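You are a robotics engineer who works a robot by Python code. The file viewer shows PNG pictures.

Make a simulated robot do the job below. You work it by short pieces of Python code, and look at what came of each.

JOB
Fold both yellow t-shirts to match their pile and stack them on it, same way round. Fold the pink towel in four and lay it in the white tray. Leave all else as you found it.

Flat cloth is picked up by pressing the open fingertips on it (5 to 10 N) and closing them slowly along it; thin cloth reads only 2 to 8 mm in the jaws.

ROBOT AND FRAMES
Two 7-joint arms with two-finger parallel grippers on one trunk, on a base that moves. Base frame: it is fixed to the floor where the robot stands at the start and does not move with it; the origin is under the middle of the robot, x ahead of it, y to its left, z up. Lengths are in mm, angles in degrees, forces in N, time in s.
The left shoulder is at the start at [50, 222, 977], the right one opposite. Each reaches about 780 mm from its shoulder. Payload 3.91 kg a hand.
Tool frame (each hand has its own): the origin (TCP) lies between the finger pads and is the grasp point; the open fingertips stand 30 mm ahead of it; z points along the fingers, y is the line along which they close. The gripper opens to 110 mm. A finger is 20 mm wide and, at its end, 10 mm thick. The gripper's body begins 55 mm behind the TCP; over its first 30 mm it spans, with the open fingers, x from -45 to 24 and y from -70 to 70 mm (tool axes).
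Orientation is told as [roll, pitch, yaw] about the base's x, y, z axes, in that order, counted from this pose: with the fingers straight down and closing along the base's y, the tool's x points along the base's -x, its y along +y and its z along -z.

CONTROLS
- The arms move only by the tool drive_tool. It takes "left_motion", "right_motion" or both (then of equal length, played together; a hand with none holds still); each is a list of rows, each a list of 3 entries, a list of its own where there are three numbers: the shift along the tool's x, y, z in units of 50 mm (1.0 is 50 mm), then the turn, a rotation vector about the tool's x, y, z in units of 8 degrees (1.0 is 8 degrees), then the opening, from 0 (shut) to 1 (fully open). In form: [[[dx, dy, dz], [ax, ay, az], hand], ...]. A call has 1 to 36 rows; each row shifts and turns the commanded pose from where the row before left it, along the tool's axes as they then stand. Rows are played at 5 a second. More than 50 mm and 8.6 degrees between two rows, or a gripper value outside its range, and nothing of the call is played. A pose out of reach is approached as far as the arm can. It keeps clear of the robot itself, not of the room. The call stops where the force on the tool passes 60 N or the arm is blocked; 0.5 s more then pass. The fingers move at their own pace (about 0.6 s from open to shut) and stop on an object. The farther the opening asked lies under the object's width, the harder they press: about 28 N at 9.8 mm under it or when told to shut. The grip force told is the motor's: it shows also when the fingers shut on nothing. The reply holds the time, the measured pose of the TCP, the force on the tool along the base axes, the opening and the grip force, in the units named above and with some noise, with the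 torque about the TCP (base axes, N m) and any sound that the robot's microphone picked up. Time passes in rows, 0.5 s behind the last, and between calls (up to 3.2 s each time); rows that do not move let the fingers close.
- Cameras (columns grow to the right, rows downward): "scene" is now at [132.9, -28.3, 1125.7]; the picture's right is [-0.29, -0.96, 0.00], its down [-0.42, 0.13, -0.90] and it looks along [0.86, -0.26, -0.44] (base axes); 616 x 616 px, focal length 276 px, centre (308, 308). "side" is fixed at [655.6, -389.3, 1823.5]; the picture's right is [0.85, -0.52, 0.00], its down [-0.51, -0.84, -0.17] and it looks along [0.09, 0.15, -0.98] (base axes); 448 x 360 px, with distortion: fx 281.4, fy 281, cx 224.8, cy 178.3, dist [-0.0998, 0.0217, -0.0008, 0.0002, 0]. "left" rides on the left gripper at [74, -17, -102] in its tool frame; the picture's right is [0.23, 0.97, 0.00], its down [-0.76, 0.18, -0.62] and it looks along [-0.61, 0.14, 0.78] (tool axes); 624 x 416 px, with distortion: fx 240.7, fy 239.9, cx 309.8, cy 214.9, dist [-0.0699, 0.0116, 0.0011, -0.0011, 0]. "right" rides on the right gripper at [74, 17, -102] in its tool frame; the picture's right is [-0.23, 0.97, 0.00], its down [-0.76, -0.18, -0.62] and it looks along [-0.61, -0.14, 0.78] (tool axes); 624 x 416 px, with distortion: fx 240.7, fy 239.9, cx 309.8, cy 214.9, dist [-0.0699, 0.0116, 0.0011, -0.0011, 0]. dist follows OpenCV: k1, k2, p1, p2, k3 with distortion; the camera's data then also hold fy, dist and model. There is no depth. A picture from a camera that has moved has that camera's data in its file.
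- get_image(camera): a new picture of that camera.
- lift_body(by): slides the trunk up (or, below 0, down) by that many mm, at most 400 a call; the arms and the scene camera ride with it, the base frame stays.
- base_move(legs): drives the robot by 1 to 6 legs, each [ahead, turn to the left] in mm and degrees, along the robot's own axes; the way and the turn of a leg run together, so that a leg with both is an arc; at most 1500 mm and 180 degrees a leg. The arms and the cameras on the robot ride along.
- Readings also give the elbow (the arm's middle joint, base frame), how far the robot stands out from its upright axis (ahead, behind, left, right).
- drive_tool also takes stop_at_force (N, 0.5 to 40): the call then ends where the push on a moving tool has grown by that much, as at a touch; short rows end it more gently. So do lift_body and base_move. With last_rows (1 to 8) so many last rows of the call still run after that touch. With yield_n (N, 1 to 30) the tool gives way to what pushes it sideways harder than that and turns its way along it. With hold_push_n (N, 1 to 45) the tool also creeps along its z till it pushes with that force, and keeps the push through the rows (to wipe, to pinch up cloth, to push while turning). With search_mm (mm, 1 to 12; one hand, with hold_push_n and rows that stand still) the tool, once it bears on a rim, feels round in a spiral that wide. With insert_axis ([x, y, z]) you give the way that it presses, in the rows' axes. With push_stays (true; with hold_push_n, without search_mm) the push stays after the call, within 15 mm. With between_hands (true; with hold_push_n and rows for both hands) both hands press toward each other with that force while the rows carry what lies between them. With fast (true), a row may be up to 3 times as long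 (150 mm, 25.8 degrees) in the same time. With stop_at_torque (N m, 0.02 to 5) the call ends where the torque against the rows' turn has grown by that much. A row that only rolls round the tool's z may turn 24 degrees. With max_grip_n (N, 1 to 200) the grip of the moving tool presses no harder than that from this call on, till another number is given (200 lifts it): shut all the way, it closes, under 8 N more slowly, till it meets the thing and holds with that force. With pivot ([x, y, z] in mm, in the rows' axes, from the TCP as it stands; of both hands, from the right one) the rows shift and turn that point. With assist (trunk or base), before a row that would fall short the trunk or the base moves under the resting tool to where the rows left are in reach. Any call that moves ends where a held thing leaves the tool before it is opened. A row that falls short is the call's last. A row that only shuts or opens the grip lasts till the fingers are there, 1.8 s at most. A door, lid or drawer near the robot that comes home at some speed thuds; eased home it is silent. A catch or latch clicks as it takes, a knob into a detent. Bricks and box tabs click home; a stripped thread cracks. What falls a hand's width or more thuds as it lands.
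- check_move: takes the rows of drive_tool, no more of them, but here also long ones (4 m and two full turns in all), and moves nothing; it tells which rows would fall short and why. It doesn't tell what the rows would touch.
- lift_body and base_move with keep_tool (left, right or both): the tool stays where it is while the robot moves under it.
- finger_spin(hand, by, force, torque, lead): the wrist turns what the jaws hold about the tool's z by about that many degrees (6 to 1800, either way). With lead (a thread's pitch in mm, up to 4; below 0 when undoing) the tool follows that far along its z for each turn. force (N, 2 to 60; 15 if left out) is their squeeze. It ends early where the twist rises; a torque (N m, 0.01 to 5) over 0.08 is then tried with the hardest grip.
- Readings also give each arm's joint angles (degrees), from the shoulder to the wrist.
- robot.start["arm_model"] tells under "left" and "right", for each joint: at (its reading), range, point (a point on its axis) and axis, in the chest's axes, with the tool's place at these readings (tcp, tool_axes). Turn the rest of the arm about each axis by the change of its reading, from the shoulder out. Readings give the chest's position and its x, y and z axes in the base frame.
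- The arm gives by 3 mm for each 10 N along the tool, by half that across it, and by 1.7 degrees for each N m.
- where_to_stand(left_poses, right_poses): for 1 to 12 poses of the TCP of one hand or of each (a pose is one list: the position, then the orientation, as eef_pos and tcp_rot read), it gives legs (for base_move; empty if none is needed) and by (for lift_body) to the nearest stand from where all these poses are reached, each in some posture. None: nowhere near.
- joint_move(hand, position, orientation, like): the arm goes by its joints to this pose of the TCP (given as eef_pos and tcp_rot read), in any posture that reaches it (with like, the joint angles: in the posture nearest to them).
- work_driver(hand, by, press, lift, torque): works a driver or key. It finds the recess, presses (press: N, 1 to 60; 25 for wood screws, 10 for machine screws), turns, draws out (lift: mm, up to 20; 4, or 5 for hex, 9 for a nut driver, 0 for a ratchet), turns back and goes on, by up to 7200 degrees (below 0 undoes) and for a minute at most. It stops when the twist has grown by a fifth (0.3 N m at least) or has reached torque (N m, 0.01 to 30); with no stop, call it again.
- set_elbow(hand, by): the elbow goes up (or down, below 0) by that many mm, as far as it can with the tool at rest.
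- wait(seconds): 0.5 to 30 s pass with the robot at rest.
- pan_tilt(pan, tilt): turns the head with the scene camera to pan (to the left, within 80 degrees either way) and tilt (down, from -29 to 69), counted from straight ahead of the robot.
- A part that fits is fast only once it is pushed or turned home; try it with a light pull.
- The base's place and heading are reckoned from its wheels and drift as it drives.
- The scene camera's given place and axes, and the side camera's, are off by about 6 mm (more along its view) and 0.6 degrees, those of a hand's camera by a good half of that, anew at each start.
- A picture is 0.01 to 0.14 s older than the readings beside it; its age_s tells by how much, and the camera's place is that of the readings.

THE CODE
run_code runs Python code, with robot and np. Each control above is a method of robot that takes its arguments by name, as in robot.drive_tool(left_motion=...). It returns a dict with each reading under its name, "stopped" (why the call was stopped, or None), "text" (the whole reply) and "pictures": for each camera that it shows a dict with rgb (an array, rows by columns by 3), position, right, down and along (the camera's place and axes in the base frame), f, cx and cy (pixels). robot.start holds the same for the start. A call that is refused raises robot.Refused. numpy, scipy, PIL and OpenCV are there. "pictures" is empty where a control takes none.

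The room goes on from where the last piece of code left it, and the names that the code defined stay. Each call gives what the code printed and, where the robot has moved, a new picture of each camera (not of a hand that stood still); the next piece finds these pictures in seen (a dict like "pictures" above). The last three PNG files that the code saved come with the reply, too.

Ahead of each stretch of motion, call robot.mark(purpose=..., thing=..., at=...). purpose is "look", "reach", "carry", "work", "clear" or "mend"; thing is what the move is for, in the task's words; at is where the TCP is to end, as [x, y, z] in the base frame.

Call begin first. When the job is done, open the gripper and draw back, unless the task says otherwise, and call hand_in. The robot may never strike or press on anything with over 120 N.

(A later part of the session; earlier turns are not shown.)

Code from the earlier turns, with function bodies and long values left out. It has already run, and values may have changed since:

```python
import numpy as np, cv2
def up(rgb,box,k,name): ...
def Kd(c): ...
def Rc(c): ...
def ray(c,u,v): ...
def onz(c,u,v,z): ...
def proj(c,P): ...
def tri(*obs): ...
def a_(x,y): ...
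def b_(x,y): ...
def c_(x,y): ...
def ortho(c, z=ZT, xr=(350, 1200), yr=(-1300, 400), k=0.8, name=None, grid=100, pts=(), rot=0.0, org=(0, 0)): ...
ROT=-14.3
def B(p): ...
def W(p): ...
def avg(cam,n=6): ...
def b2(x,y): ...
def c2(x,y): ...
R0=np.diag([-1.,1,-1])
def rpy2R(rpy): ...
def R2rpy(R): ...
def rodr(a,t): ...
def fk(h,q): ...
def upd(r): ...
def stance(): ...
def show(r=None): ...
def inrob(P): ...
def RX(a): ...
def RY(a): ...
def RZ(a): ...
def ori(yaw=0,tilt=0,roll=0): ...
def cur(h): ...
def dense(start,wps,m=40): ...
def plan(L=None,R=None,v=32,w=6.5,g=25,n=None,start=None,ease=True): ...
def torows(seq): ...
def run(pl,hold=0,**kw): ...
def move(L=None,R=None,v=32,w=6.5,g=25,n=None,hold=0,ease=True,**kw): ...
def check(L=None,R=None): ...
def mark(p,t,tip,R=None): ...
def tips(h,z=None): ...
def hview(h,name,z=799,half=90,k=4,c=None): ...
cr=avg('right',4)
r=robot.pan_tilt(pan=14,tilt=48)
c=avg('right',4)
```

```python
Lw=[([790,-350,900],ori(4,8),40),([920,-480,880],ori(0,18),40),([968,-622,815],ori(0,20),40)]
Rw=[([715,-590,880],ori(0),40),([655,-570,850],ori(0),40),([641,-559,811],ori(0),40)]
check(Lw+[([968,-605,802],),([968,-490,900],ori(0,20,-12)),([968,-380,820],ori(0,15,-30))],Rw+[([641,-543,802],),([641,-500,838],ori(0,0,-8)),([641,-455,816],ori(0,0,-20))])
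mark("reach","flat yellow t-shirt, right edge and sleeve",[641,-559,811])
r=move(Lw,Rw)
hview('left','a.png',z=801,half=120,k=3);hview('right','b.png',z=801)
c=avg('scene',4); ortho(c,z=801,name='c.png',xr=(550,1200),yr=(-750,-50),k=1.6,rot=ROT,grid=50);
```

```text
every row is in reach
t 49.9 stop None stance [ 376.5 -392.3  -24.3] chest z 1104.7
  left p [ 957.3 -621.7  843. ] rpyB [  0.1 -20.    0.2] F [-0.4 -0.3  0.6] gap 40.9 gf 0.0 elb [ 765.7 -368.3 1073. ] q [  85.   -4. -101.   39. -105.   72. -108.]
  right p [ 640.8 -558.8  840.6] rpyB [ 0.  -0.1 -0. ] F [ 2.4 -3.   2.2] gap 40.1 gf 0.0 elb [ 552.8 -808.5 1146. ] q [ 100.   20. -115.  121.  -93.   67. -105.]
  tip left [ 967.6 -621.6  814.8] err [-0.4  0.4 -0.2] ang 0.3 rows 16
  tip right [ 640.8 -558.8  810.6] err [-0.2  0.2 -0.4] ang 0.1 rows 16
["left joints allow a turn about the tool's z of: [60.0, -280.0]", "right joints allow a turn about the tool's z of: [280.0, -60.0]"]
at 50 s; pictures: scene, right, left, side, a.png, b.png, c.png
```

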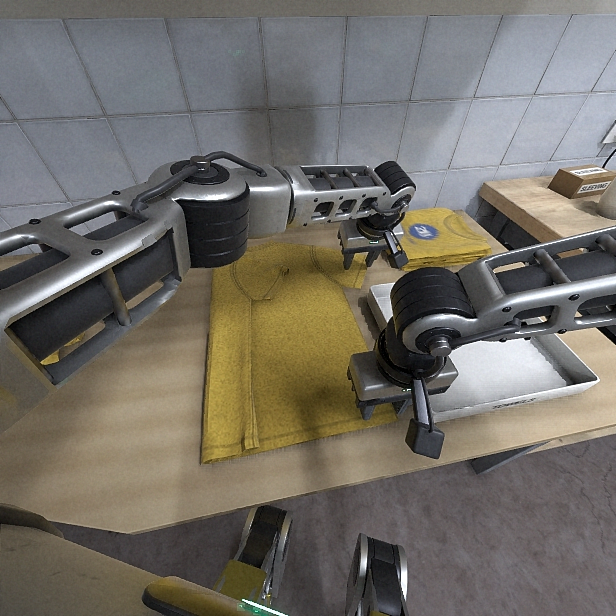

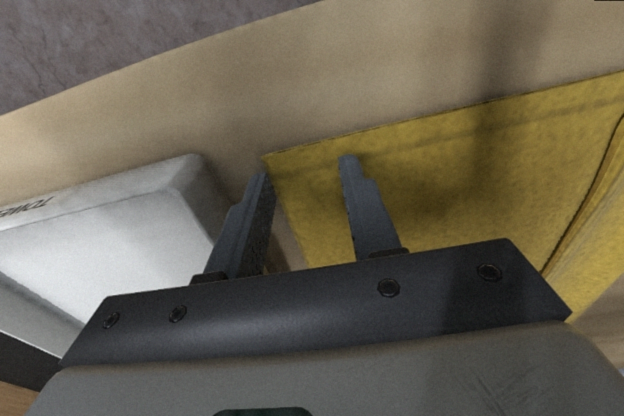

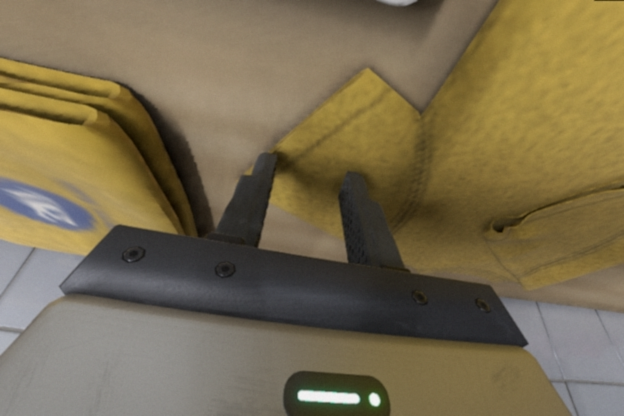

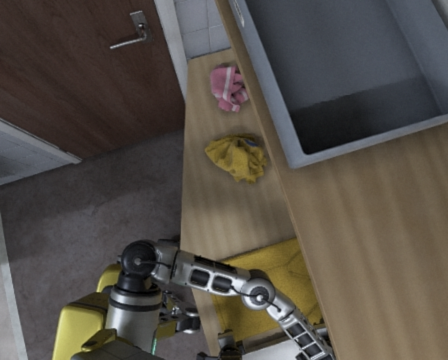

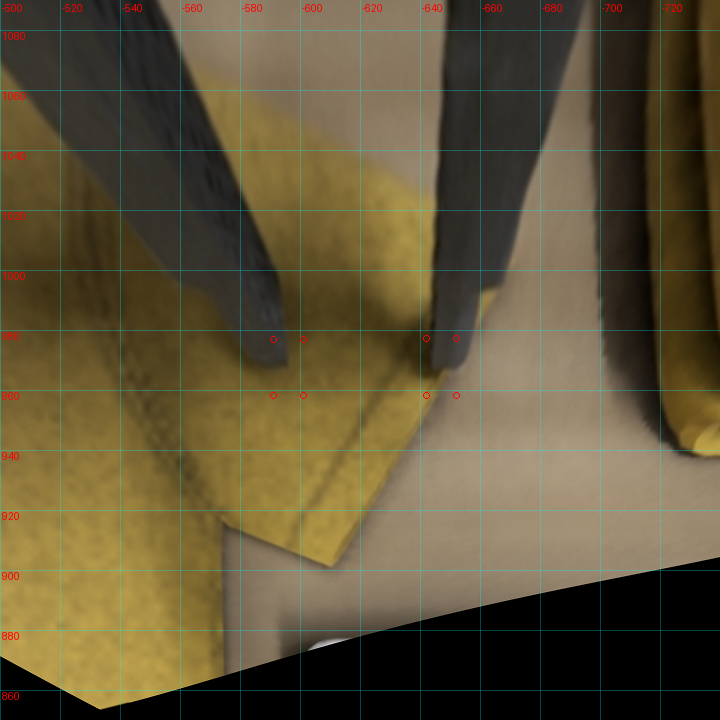

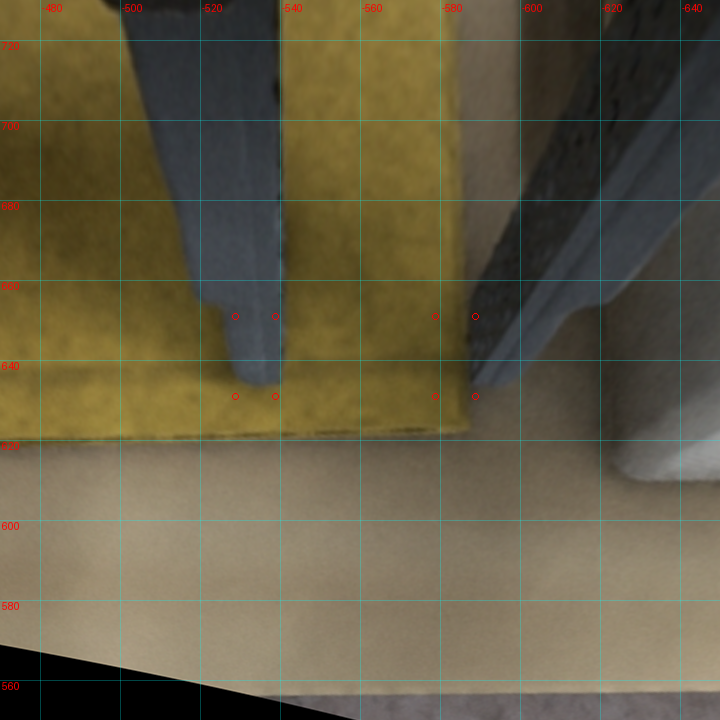

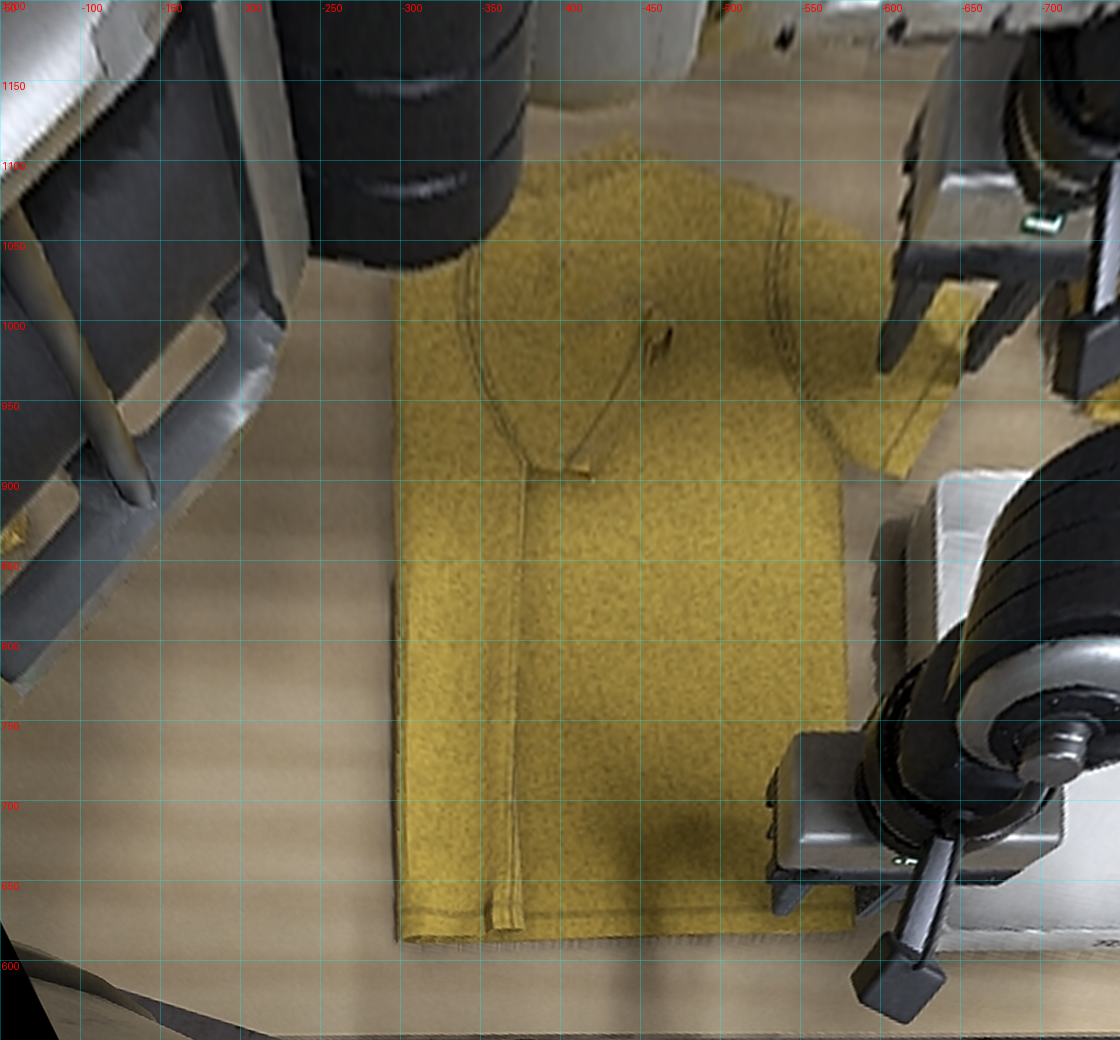

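```python
mark("work","flat yellow t-shirt, pinch right edge",[641,-540,802])
r=move(L=[([966,-613,807],)],R=[([641,-559,804],)],n=2,hold=3,hold_push_n=7)
pl_,pr_=cur('left')[0],cur('right')[0]
r=move(L=[(pl_+[0,20,0],None,0)],R=[(pr_+[0,20,0],None,0)],n=8,ease=False,hold=3,hold_push_n=7)
up(avg('left',2)['rgb'],(180,40,460,260),4,'a.png');up(avg('right',2)['rgb'],(160,80,440,260),4,'b.png')
c=avg('scene',4); ortho(c,z=801,name='c.png',xr=(550,1200),yr=(-750,-50),k=1.6,rot=ROT,grid=50);
```

```text
t 51.4 stop None stance [ 376.5 -392.3  -24.3] chest z 1104.7
  left p [ 958.5 -613.6  833.5] rpyB [ -0.3 -20.4   0.2] F [-0.1 -1.1  6.9] gap 39.7 gf 0.0 elb [ 770.3 -357.8 1070. ] q [  84.   -1. -101.   42. -106.   71. -106.]
  right p [ 640.6 -558.7  832.7] rpyB [ 0.  -0.2 -0.1] F [ 2.7 -1.7  3.5] gap 39.9 gf 0.1 elb [ 554.8 -808.  1140. ] q [  99.   19. -116.  120.  -94.   66. -105.]
  tip left [ 969.  -613.7  805.4] err [ 3.  -0.7 -1.6] ang 0.6 rows 5
  tip right [ 640.7 -558.7  802.7] err [-0.3  0.3 -1.3] ang 0.1 rows 5
['left_mean force: [-0.34, -1.03, 7.41]', 'right_mean force: [2.1, -2.42, 2.2]', "left joints allow a turn about the tool's z of: [60.0, -280.0]", "right joints allow a turn about the tool's z of: [280.0, -60.0]"]
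t 53.8 stop None stance [ 376.5 -392.3  -24.3] chest z 1104.7
  left p [ 958.7 -594.4  833.5] rpyB [ -0.5 -20.2   0.1] F [-0.1 -3.   7.4] gap 3.2 gf 28.4 elb [ 783.7 -333.8 1073. ] q [  85.    4. -102.   50. -106.   71. -104.]
  right p [ 641.4 -540.1  832.4] rpyB [ 0.   0.1 -0.3] F [ 2.5 -4.3  7. ] gap 6.3 gf 4.0 elb [ 566.6 -793.6 1137. ] q [  98.   16. -115.  119.  -94.   67. -102.]
  tip left [ 969.1 -594.7  805.3] err [ 0.1 -1.  -0. ] ang 0.3 rows 11
  tip right [ 641.3 -540.1  802.4] err [ 0.6 -1.4 -0.3] ang 0.4 rows 11
['left_mean force: [-0.77, -2.95, 7.59]', 'right_mean force: [1.41, -4.72, 6.98]', "left joints allow a turn about the tool's z of: [70.0, -280.0]", "right joints allow a turn about the tool's z of: [290.0, -70.0]"]
at 54 s; pictures: scene, right, left, side, a.png, b.png, c.png
```

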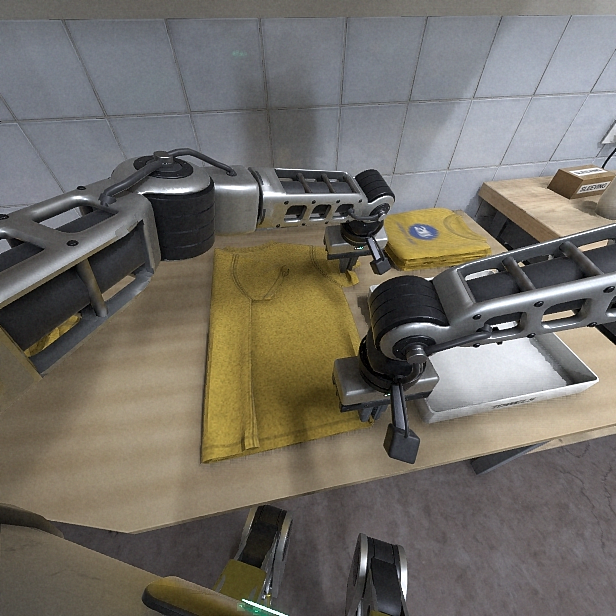

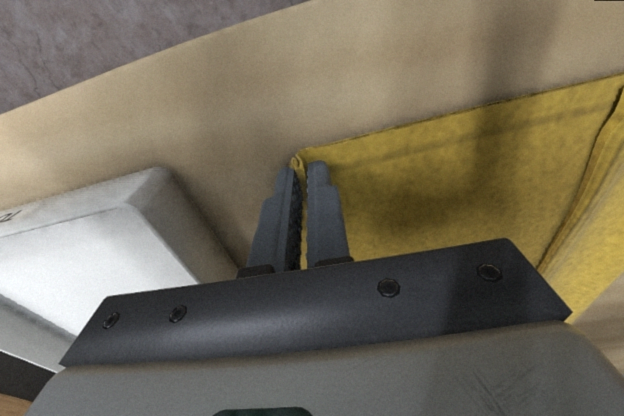

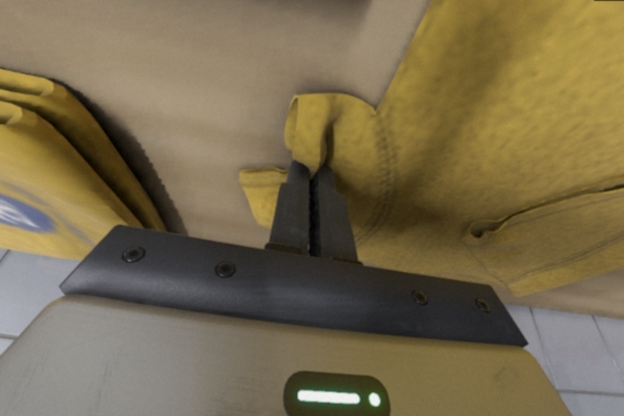

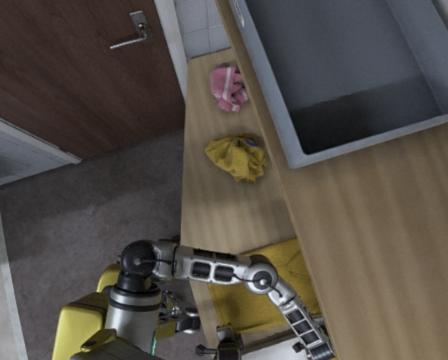

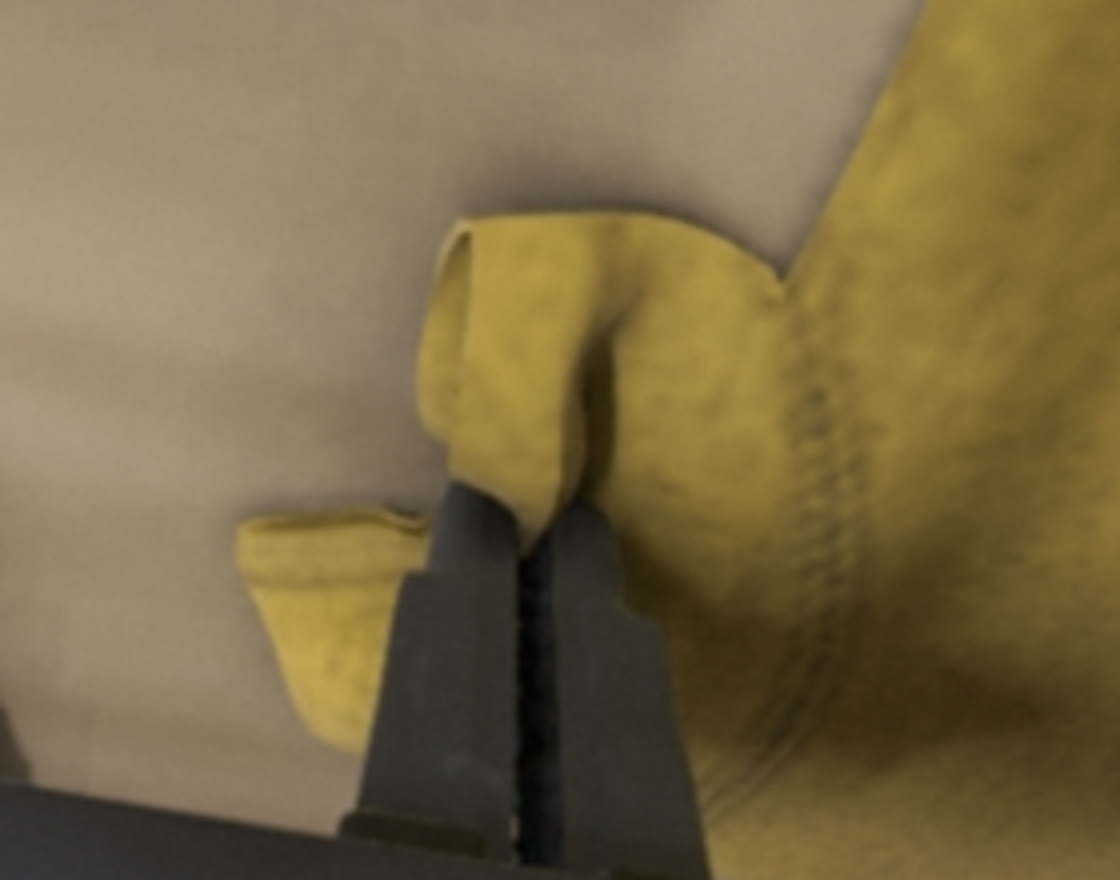

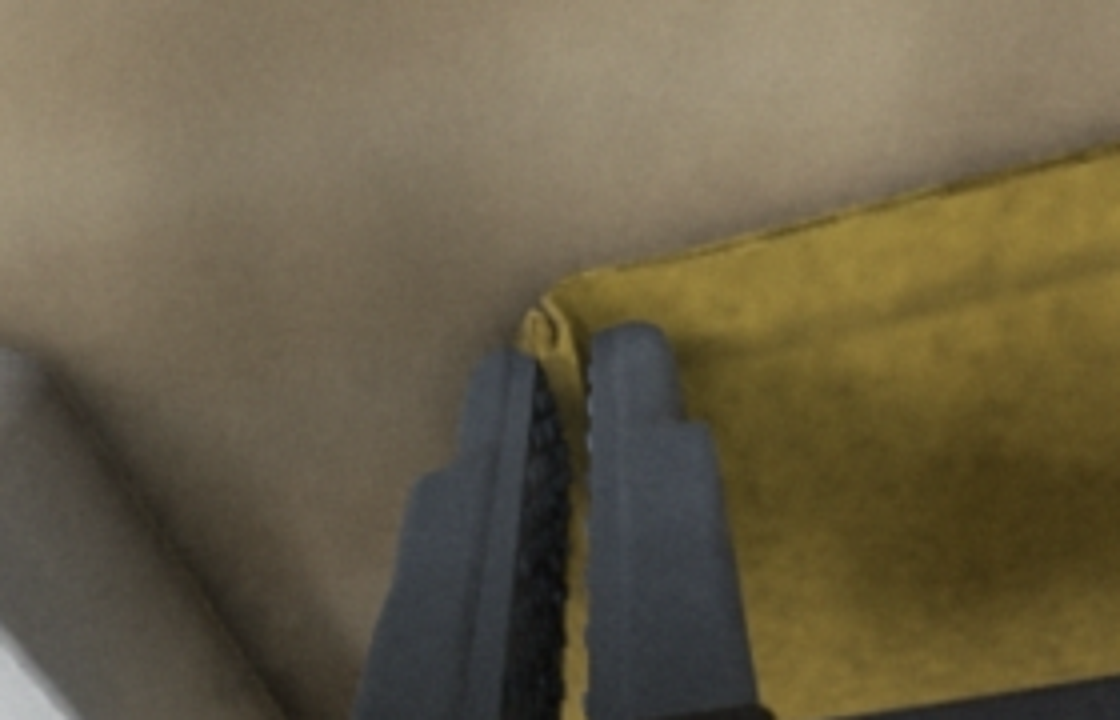

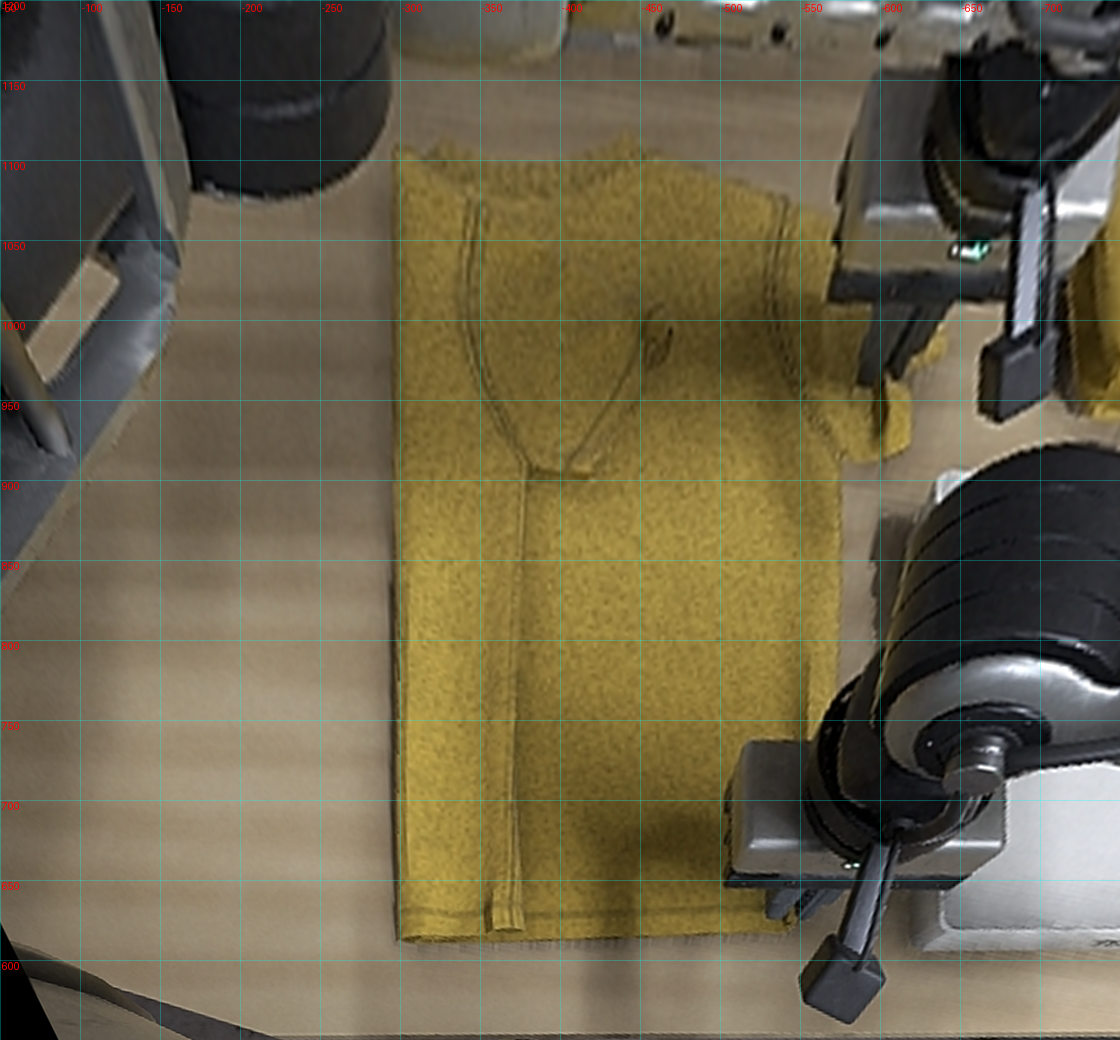

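```python
mark("work","flat yellow t-shirt, fold right side in",[641,-461,816])
r=move(R=[([641,-535,824],ori(0,0,0)),([641,-508,839],ori(0,0,-6)),([641,-484,836],ori(0,0,-12)),([641,-470,827],ori(0,0,-17)),([641,-461,815],ori(0,0,-20))],
       L=[([969,-572,862],ori(0,20,-3)),([970,-510,897],ori(0,20,-10)),([970,-448,882],ori(0,19,-18)),([971,-417,853],ori(0,17,-24)),([971,-399,824],ori(0,15,-26))],v=22)
c=avg('scene',4); ortho(c,z=803,name='c.png',xr=(550,1200),yr=(-750,-50),k=1.6,rot=ROT,grid=50);
hview('left','a.png',z=812,half=120,k=3);
```

```text
t 57.3 stop None stance [ 376.5 -392.3  -24.3] chest z 1104.7
  left p [ 962.5 -385.1  847.2] rpyB [-26.1 -13.5   6.7] F [ 1.6 -0.9  0.2] gap 3.0 gf 28.4 elb [ 770.6  -63.6 1075. ] q [  81.   58.  -95.   96. -100.   49. -111.]
  right p [ 640.3 -449.8  840.6] rpyB [-19.8  -0.1   0.2] F [ 3.  -4.6  3.4] gap 4.0 gf 28.0 elb [ 623.1 -643.  1148. ] q [ 100.  -15. -113.  103.  -85.   83.  -90.]
  tip left [ 970.3 -397.5  821. ] err [-0.7  1.5 -3. ] ang 0.7 rows 15
  tip right [ 640.4 -459.9  812.4] err [-0.6  1.1 -2.6] ang 0.3 rows 15
["left joints allow a turn about the tool's z of: [60.0, -280.0]", "right joints allow a turn about the tool's z of: [260.0, -80.0]"]
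at 57 s; pictures: scene, right, left, side, c.png, a.png
```

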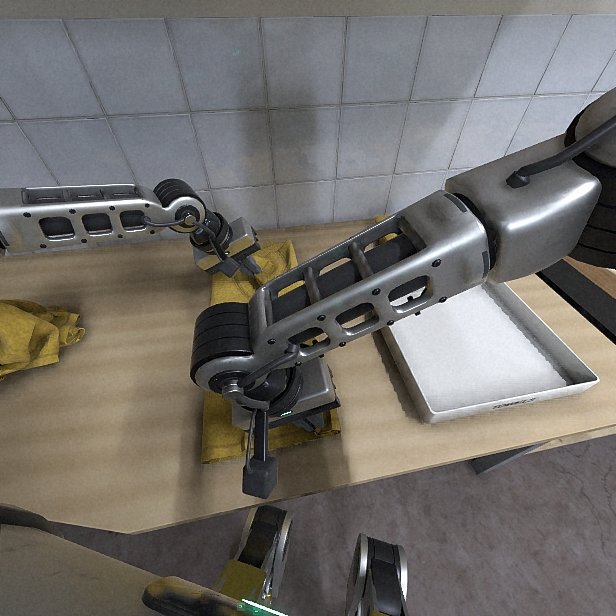

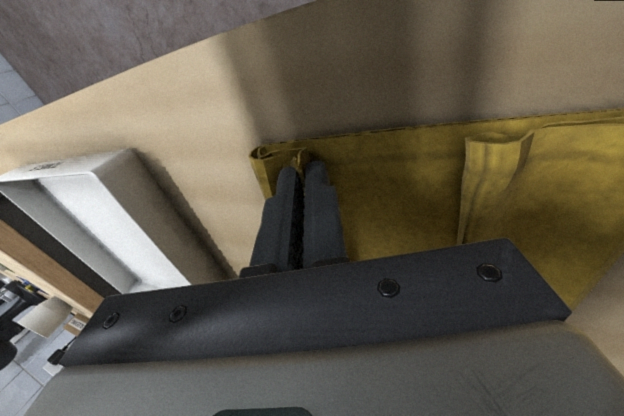

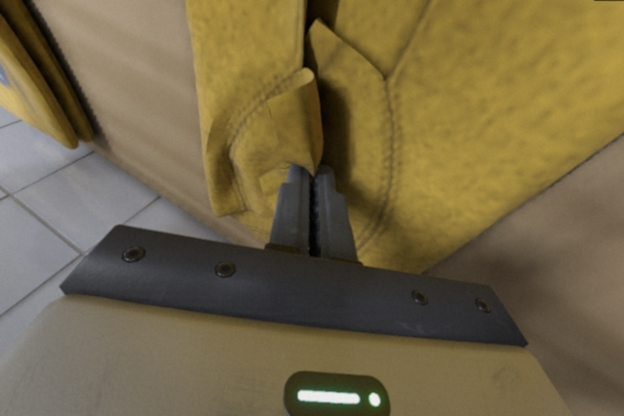

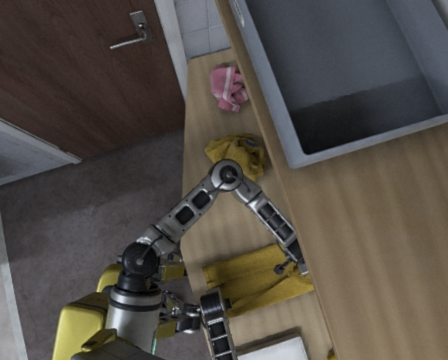

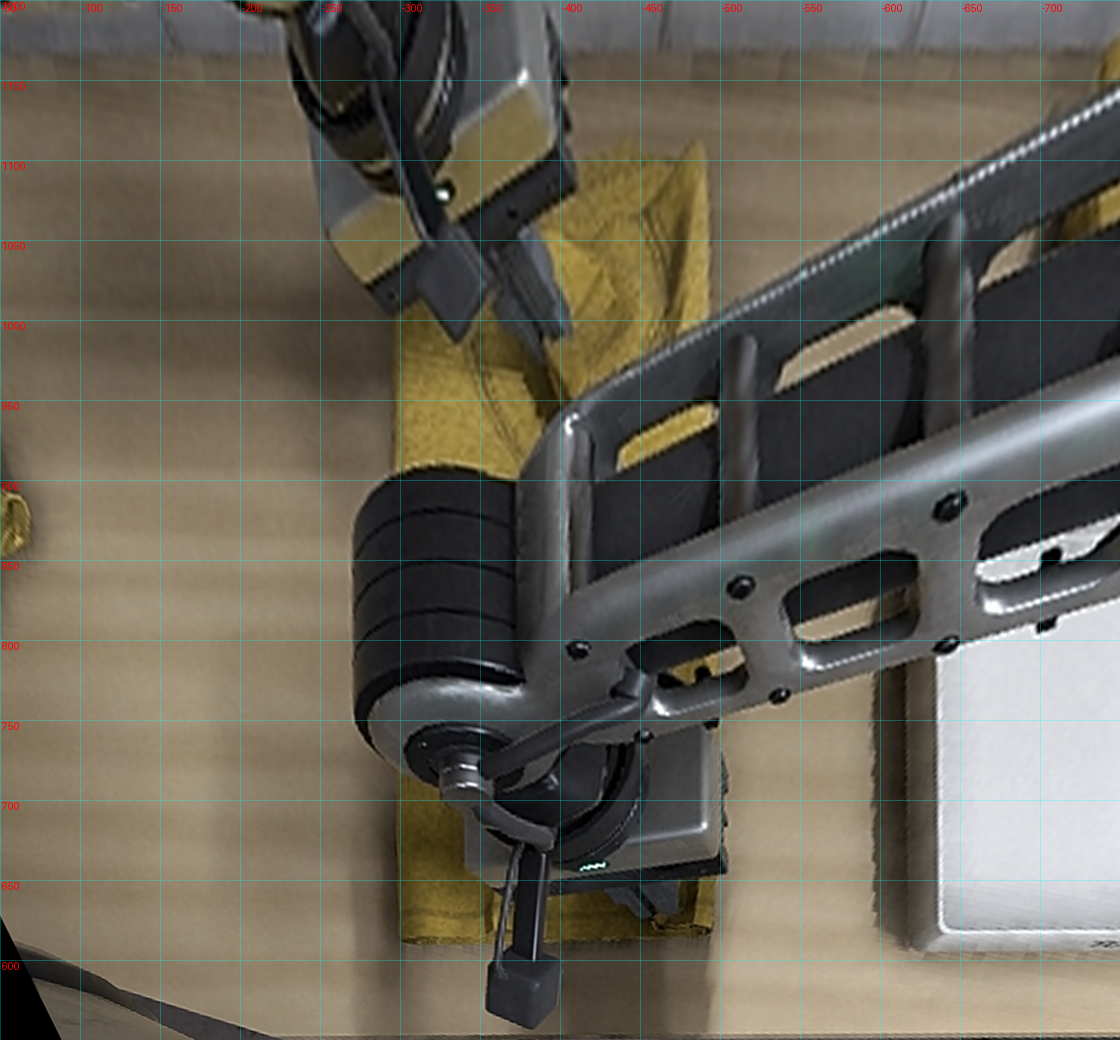

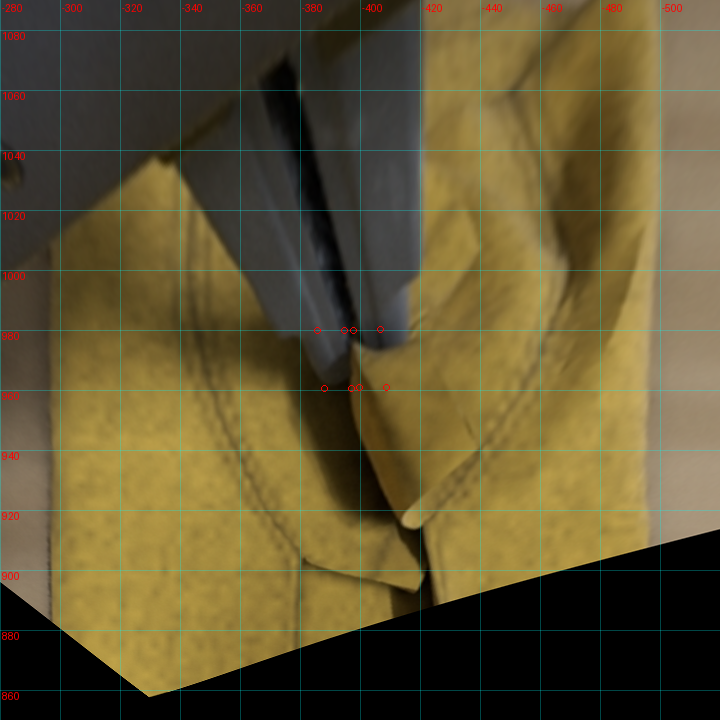

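```python
mark("clear","flat yellow t-shirt",[965,-335,850])
r=move(R=[([641,-458,815],ori(0,0,-17),22),([641,-450,815],ori(0,0,-13),26),([641,-435,814],ori(0,0,-8)),([641,-415,814],ori(0,0,-3)),([641,-400,817],ori(0,0,0)),([660,-410,855],ori(0,0,0),36)],
       L=[([968,-408,828],ori(0,15,-12),26),([963,-420,822],ori(0,15,0),54),([963,-410,816],ori(0,15,0),54),([966,-370,816],None,40),([970,-332,818],None,36),([975,-320,855],None,36)],v=18,w=7,g=16)
c=avg('scene',4); ortho(c,z=805,name='c.png',xr=(550,1200),yr=(-750,-50),k=1.6,rot=ROT,grid=50);
hview('left','a.png',z=812,half=120,k=3);
```

```text
t 60.3 stop None stance [ 376.5 -392.3  -24.3] chest z 1105.3
  left p [ 968.  -319.9  883.1] rpyB [ -0.2 -15.1   0.2] F [ 1.3 -0.6 -1.4] gap 36.5 gf 0.0 elb [ 776.7  -71.4 1110. ] q [  93.   56. -101.   96. -104.   75. -113.]
  right p [ 659.8 -409.8  885.9] rpyB [-0.1  0.2  0.3] F [ 0.7 -2.  -1.8] gap 36.1 gf 0.1 elb [ 616.3 -685.  1148. ] q [  99.   -7. -102.  104.  -84.   75.  -95.]
  tip left [ 975.8 -320.   854.1] err [ 0.8  0.  -0.9] ang 0.3 rows 13
  tip right [ 659.7 -409.9  855.9] err [-0.3  0.1  0.9] ang 0.4 rows 13
["left joints allow a turn about the tool's z of: [60.0, -290.0]", "right joints allow a turn about the tool's z of: [280.0, -70.0]"]
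at 60 s; pictures: scene, right, left, side, c.png, a.png
```

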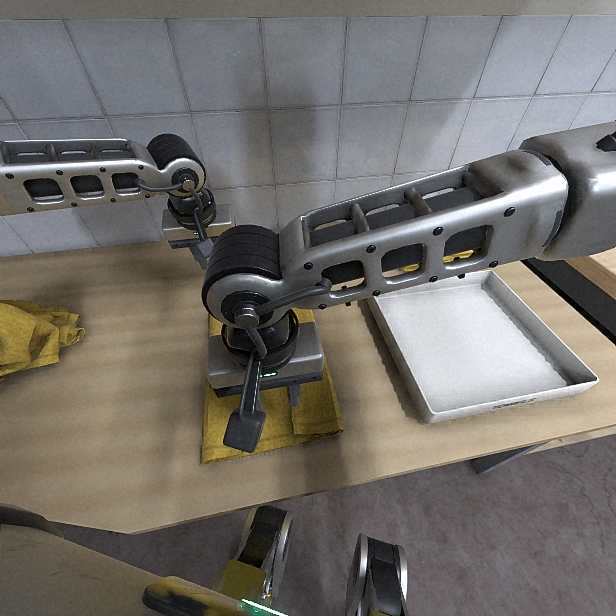

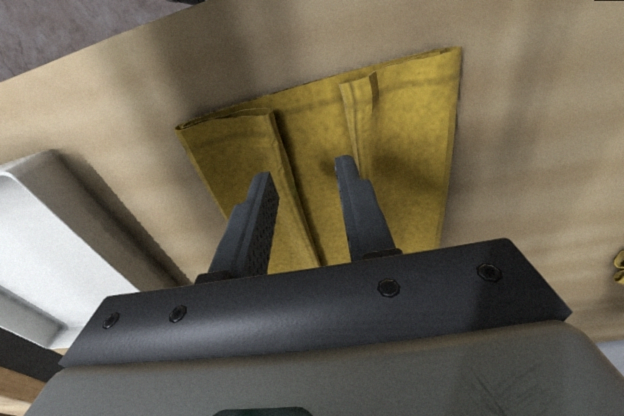

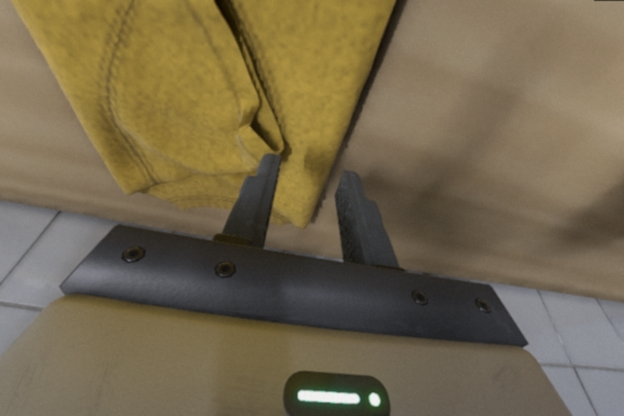

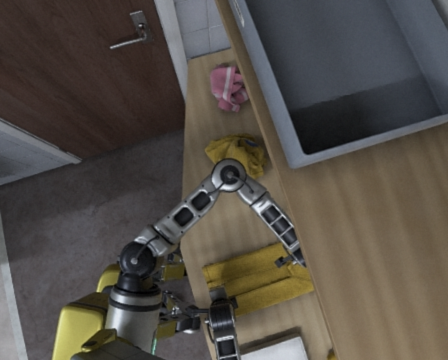

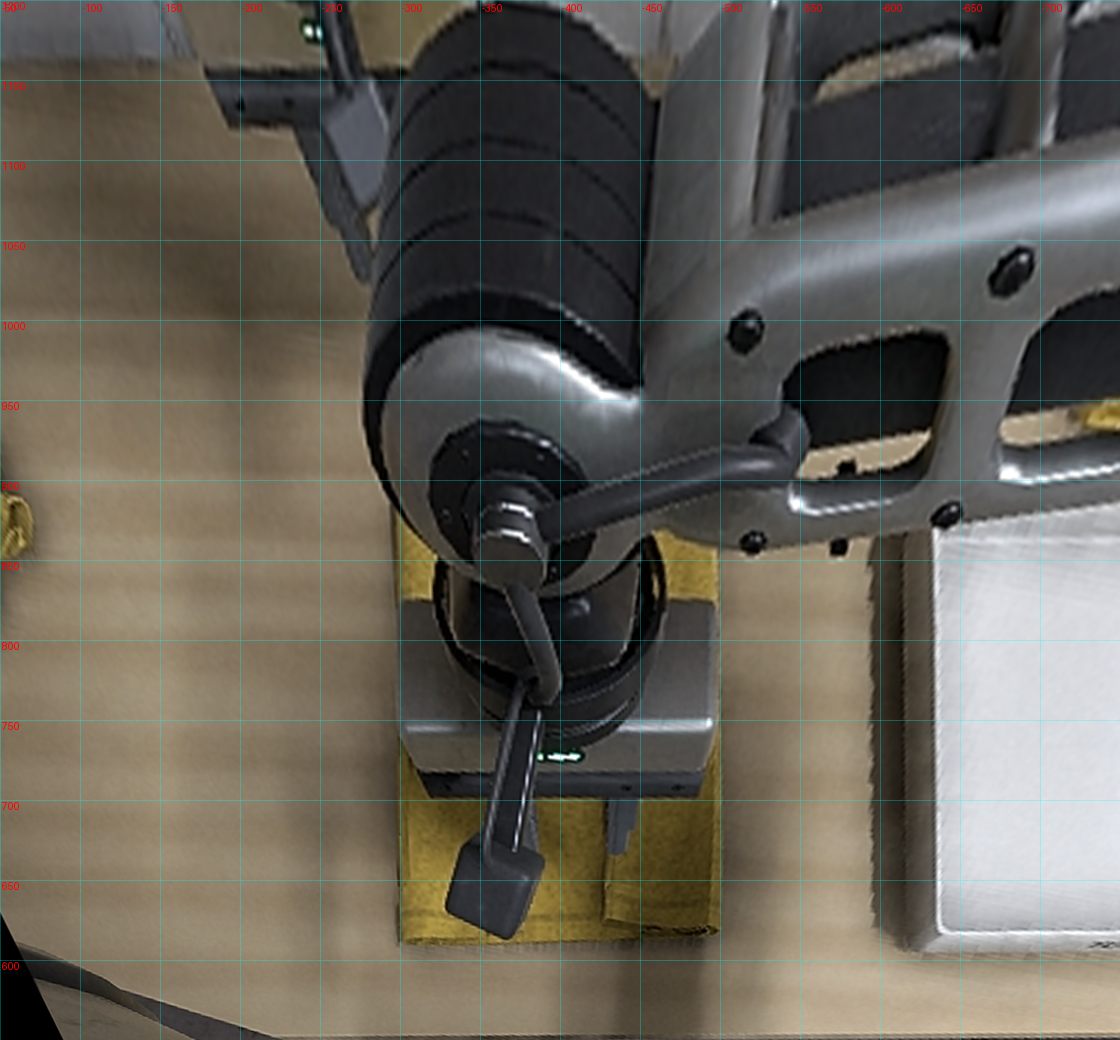

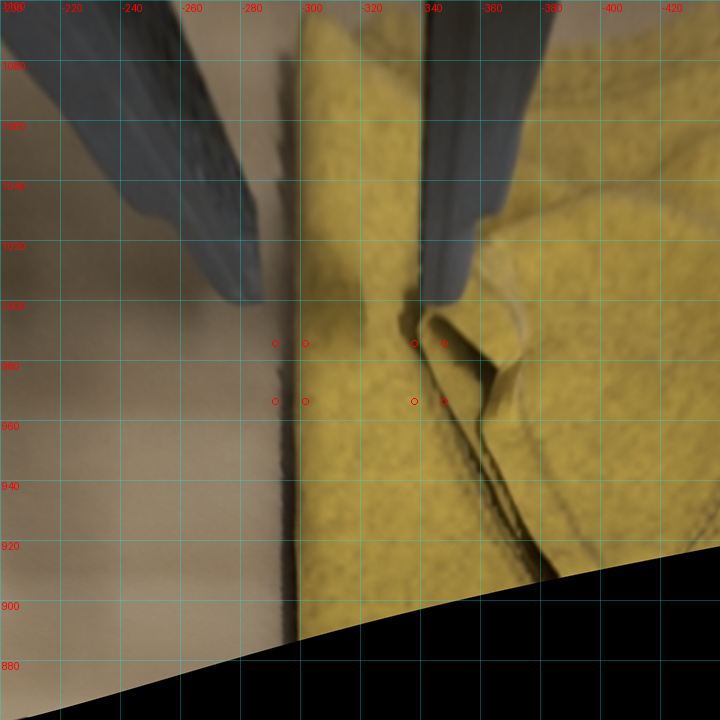

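```python
def oriX(h,side=28,tilt=0,yaw=0):   # closing along X', wrist leaning to its own side
    sg=1 if h=='left' else -1
    return RZ(yaw)@RY(-tilt)@RX(-sg*side)@RZ(90*sg)@R0
def pre(p,R,st_goal):
    # pose to take now so that it is (p,R) once the base stands at st_goal
    st=stance(); d=st[2]-st_goal[2]; p=np.array(p,float)
    q=RZ(d)@(p-[st_goal[0],st_goal[1],0])+[st[0],st[1],0]
    return q,RZ(d)@R
goal=[376.5,-392.3,0]
def P_(p,R,g=None): 
    q,Rq=pre(p,R,goal); return (q,Rq,g)
Lw=[P_([642,-340,850],oriX('left'),36),P_([642,-340,808],oriX('left')),P_([760,-340,930],oriX('left',28,0)),P_([900,-338,950],oriX('left',28,5)),P_([1010,-336,825],oriX('left',28,10)),P_([1075,-336,820],oriX('left',28,30))]
Rw=[P_([644,-456,850],oriX('right'),36),P_([644,-456,808],oriX('right')),P_([760,-456,930],oriX('right',28,0)),P_([900,-454,950],oriX('right',28,5)),P_([1010,-452,825],oriX('right',28,10)),P_([1075,-452,820],oriX('right',28,30))]
print(Lw[0][0],Rw[0][0])
check([([800,-370,880],ori(30,5))]+Lw,[([620,-540,870],ori(-60,0))]+Rw);
```

```text
[ 640.  -453.9  850. ] [ 594.  -560.4  850. ]
every row is in reach
at 60 s; pictures: scene, side
```

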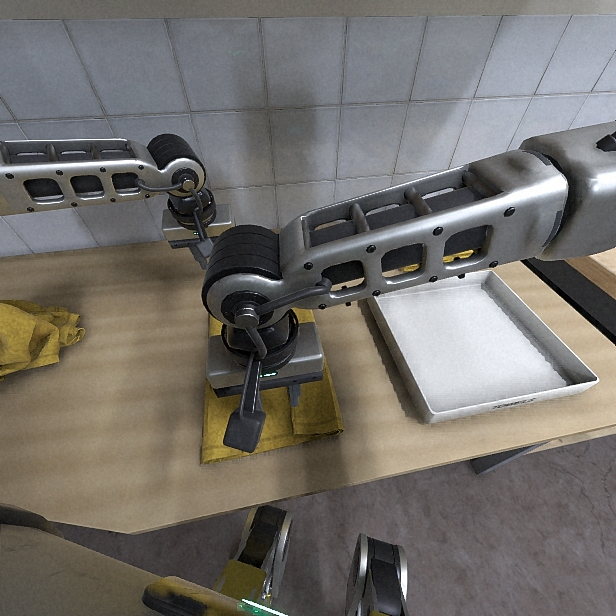

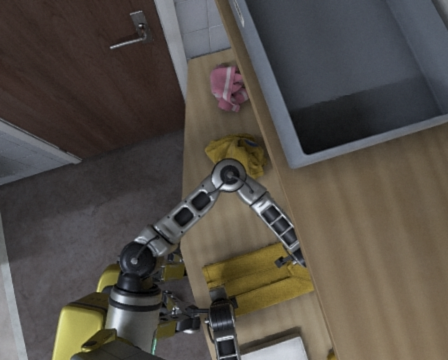

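```python
mark("reach","yellow t-shirt strip, hem",[642,-340,850])
r=move(L=[([850,-350,880],ori(25,8)),([720,-400,875],RZ(-24)@oriX('left',20,0,-15)),Lw[0]],R=[([625,-500,862],ori(-45,0)),([600,-552,856],RZ(-24)@oriX('right',24,0,10)),Rw[0]],w=8)
r=robot.base_move(legs=[[0,25]]); show(r)
c=avg('scene',4); ortho(c,z=804,name='c.png',xr=(550,1200),yr=(-750,-50),k=1.6,rot=ROT,grid=50);
hview('left','a.png',z=805,half=120,k=3);hview('right','b.png',z=805,half=120,k=3);
```

```text
t 64.4 stop None stance [ 376.5 -392.3  -24.3] chest z 1103.1
  left p [ 644.6 -440.1  878.3] rpyB [ 0.5 28.2 65.9] F [ 1.2 -0.8  0.8] gap 36.5 gf 0.0 elb [ 784.5  -90.  1074. ] q [  82.   52.  -97.  141. -103.   57.    0.]
  right p [ 587.4 -572.2  876.2] rpyB [   0.4   28.1 -114.4] F [ 1.7 -1.7 -1.1] gap 36.1 gf 0.1 elb [ 417.4 -900.8 1113. ] q [  95.   52. -111.  142. -102.   49.    1.]
  tip left [ 638.6 -453.   851.9] err [-1.4  0.9  1.9] ang 0.5 rows 18
  tip right [ 593.5 -559.5  849.7] err [-0.6  1.  -0.3] ang 0.5 rows 18
["left joints allow a turn about the tool's z of: [190.0, -170.0]", "right joints allow a turn about the tool's z of: [170.0, -190.0]"]
t 66.1 stop None stance [ 375.3 -397.2   -0.3] chest z 1103.1
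  left p [ 640.1 -324.6  878.7] rpyB [ 0.4 28.2 90.1] F [ 1.2 -0.2  0.5] gap 36.5 gf 0.0 elb [ 622.4   52.3 1074. ] q [  82.   52.  -97.  142. -103.   57.    0.]
  right p [ 642.8 -469.3  876.2] rpyB [  0.4  28.1 -90. ] F [ 1.7 -1.7 -1.3] gap 36.1 gf 0.0 elb [ 622.3 -838.3 1113. ] q [  95.   52. -111.  142. -102.   49.    1.]
at 66 s; pictures: scene, right, left, side, c.png, a.png, b.png
```

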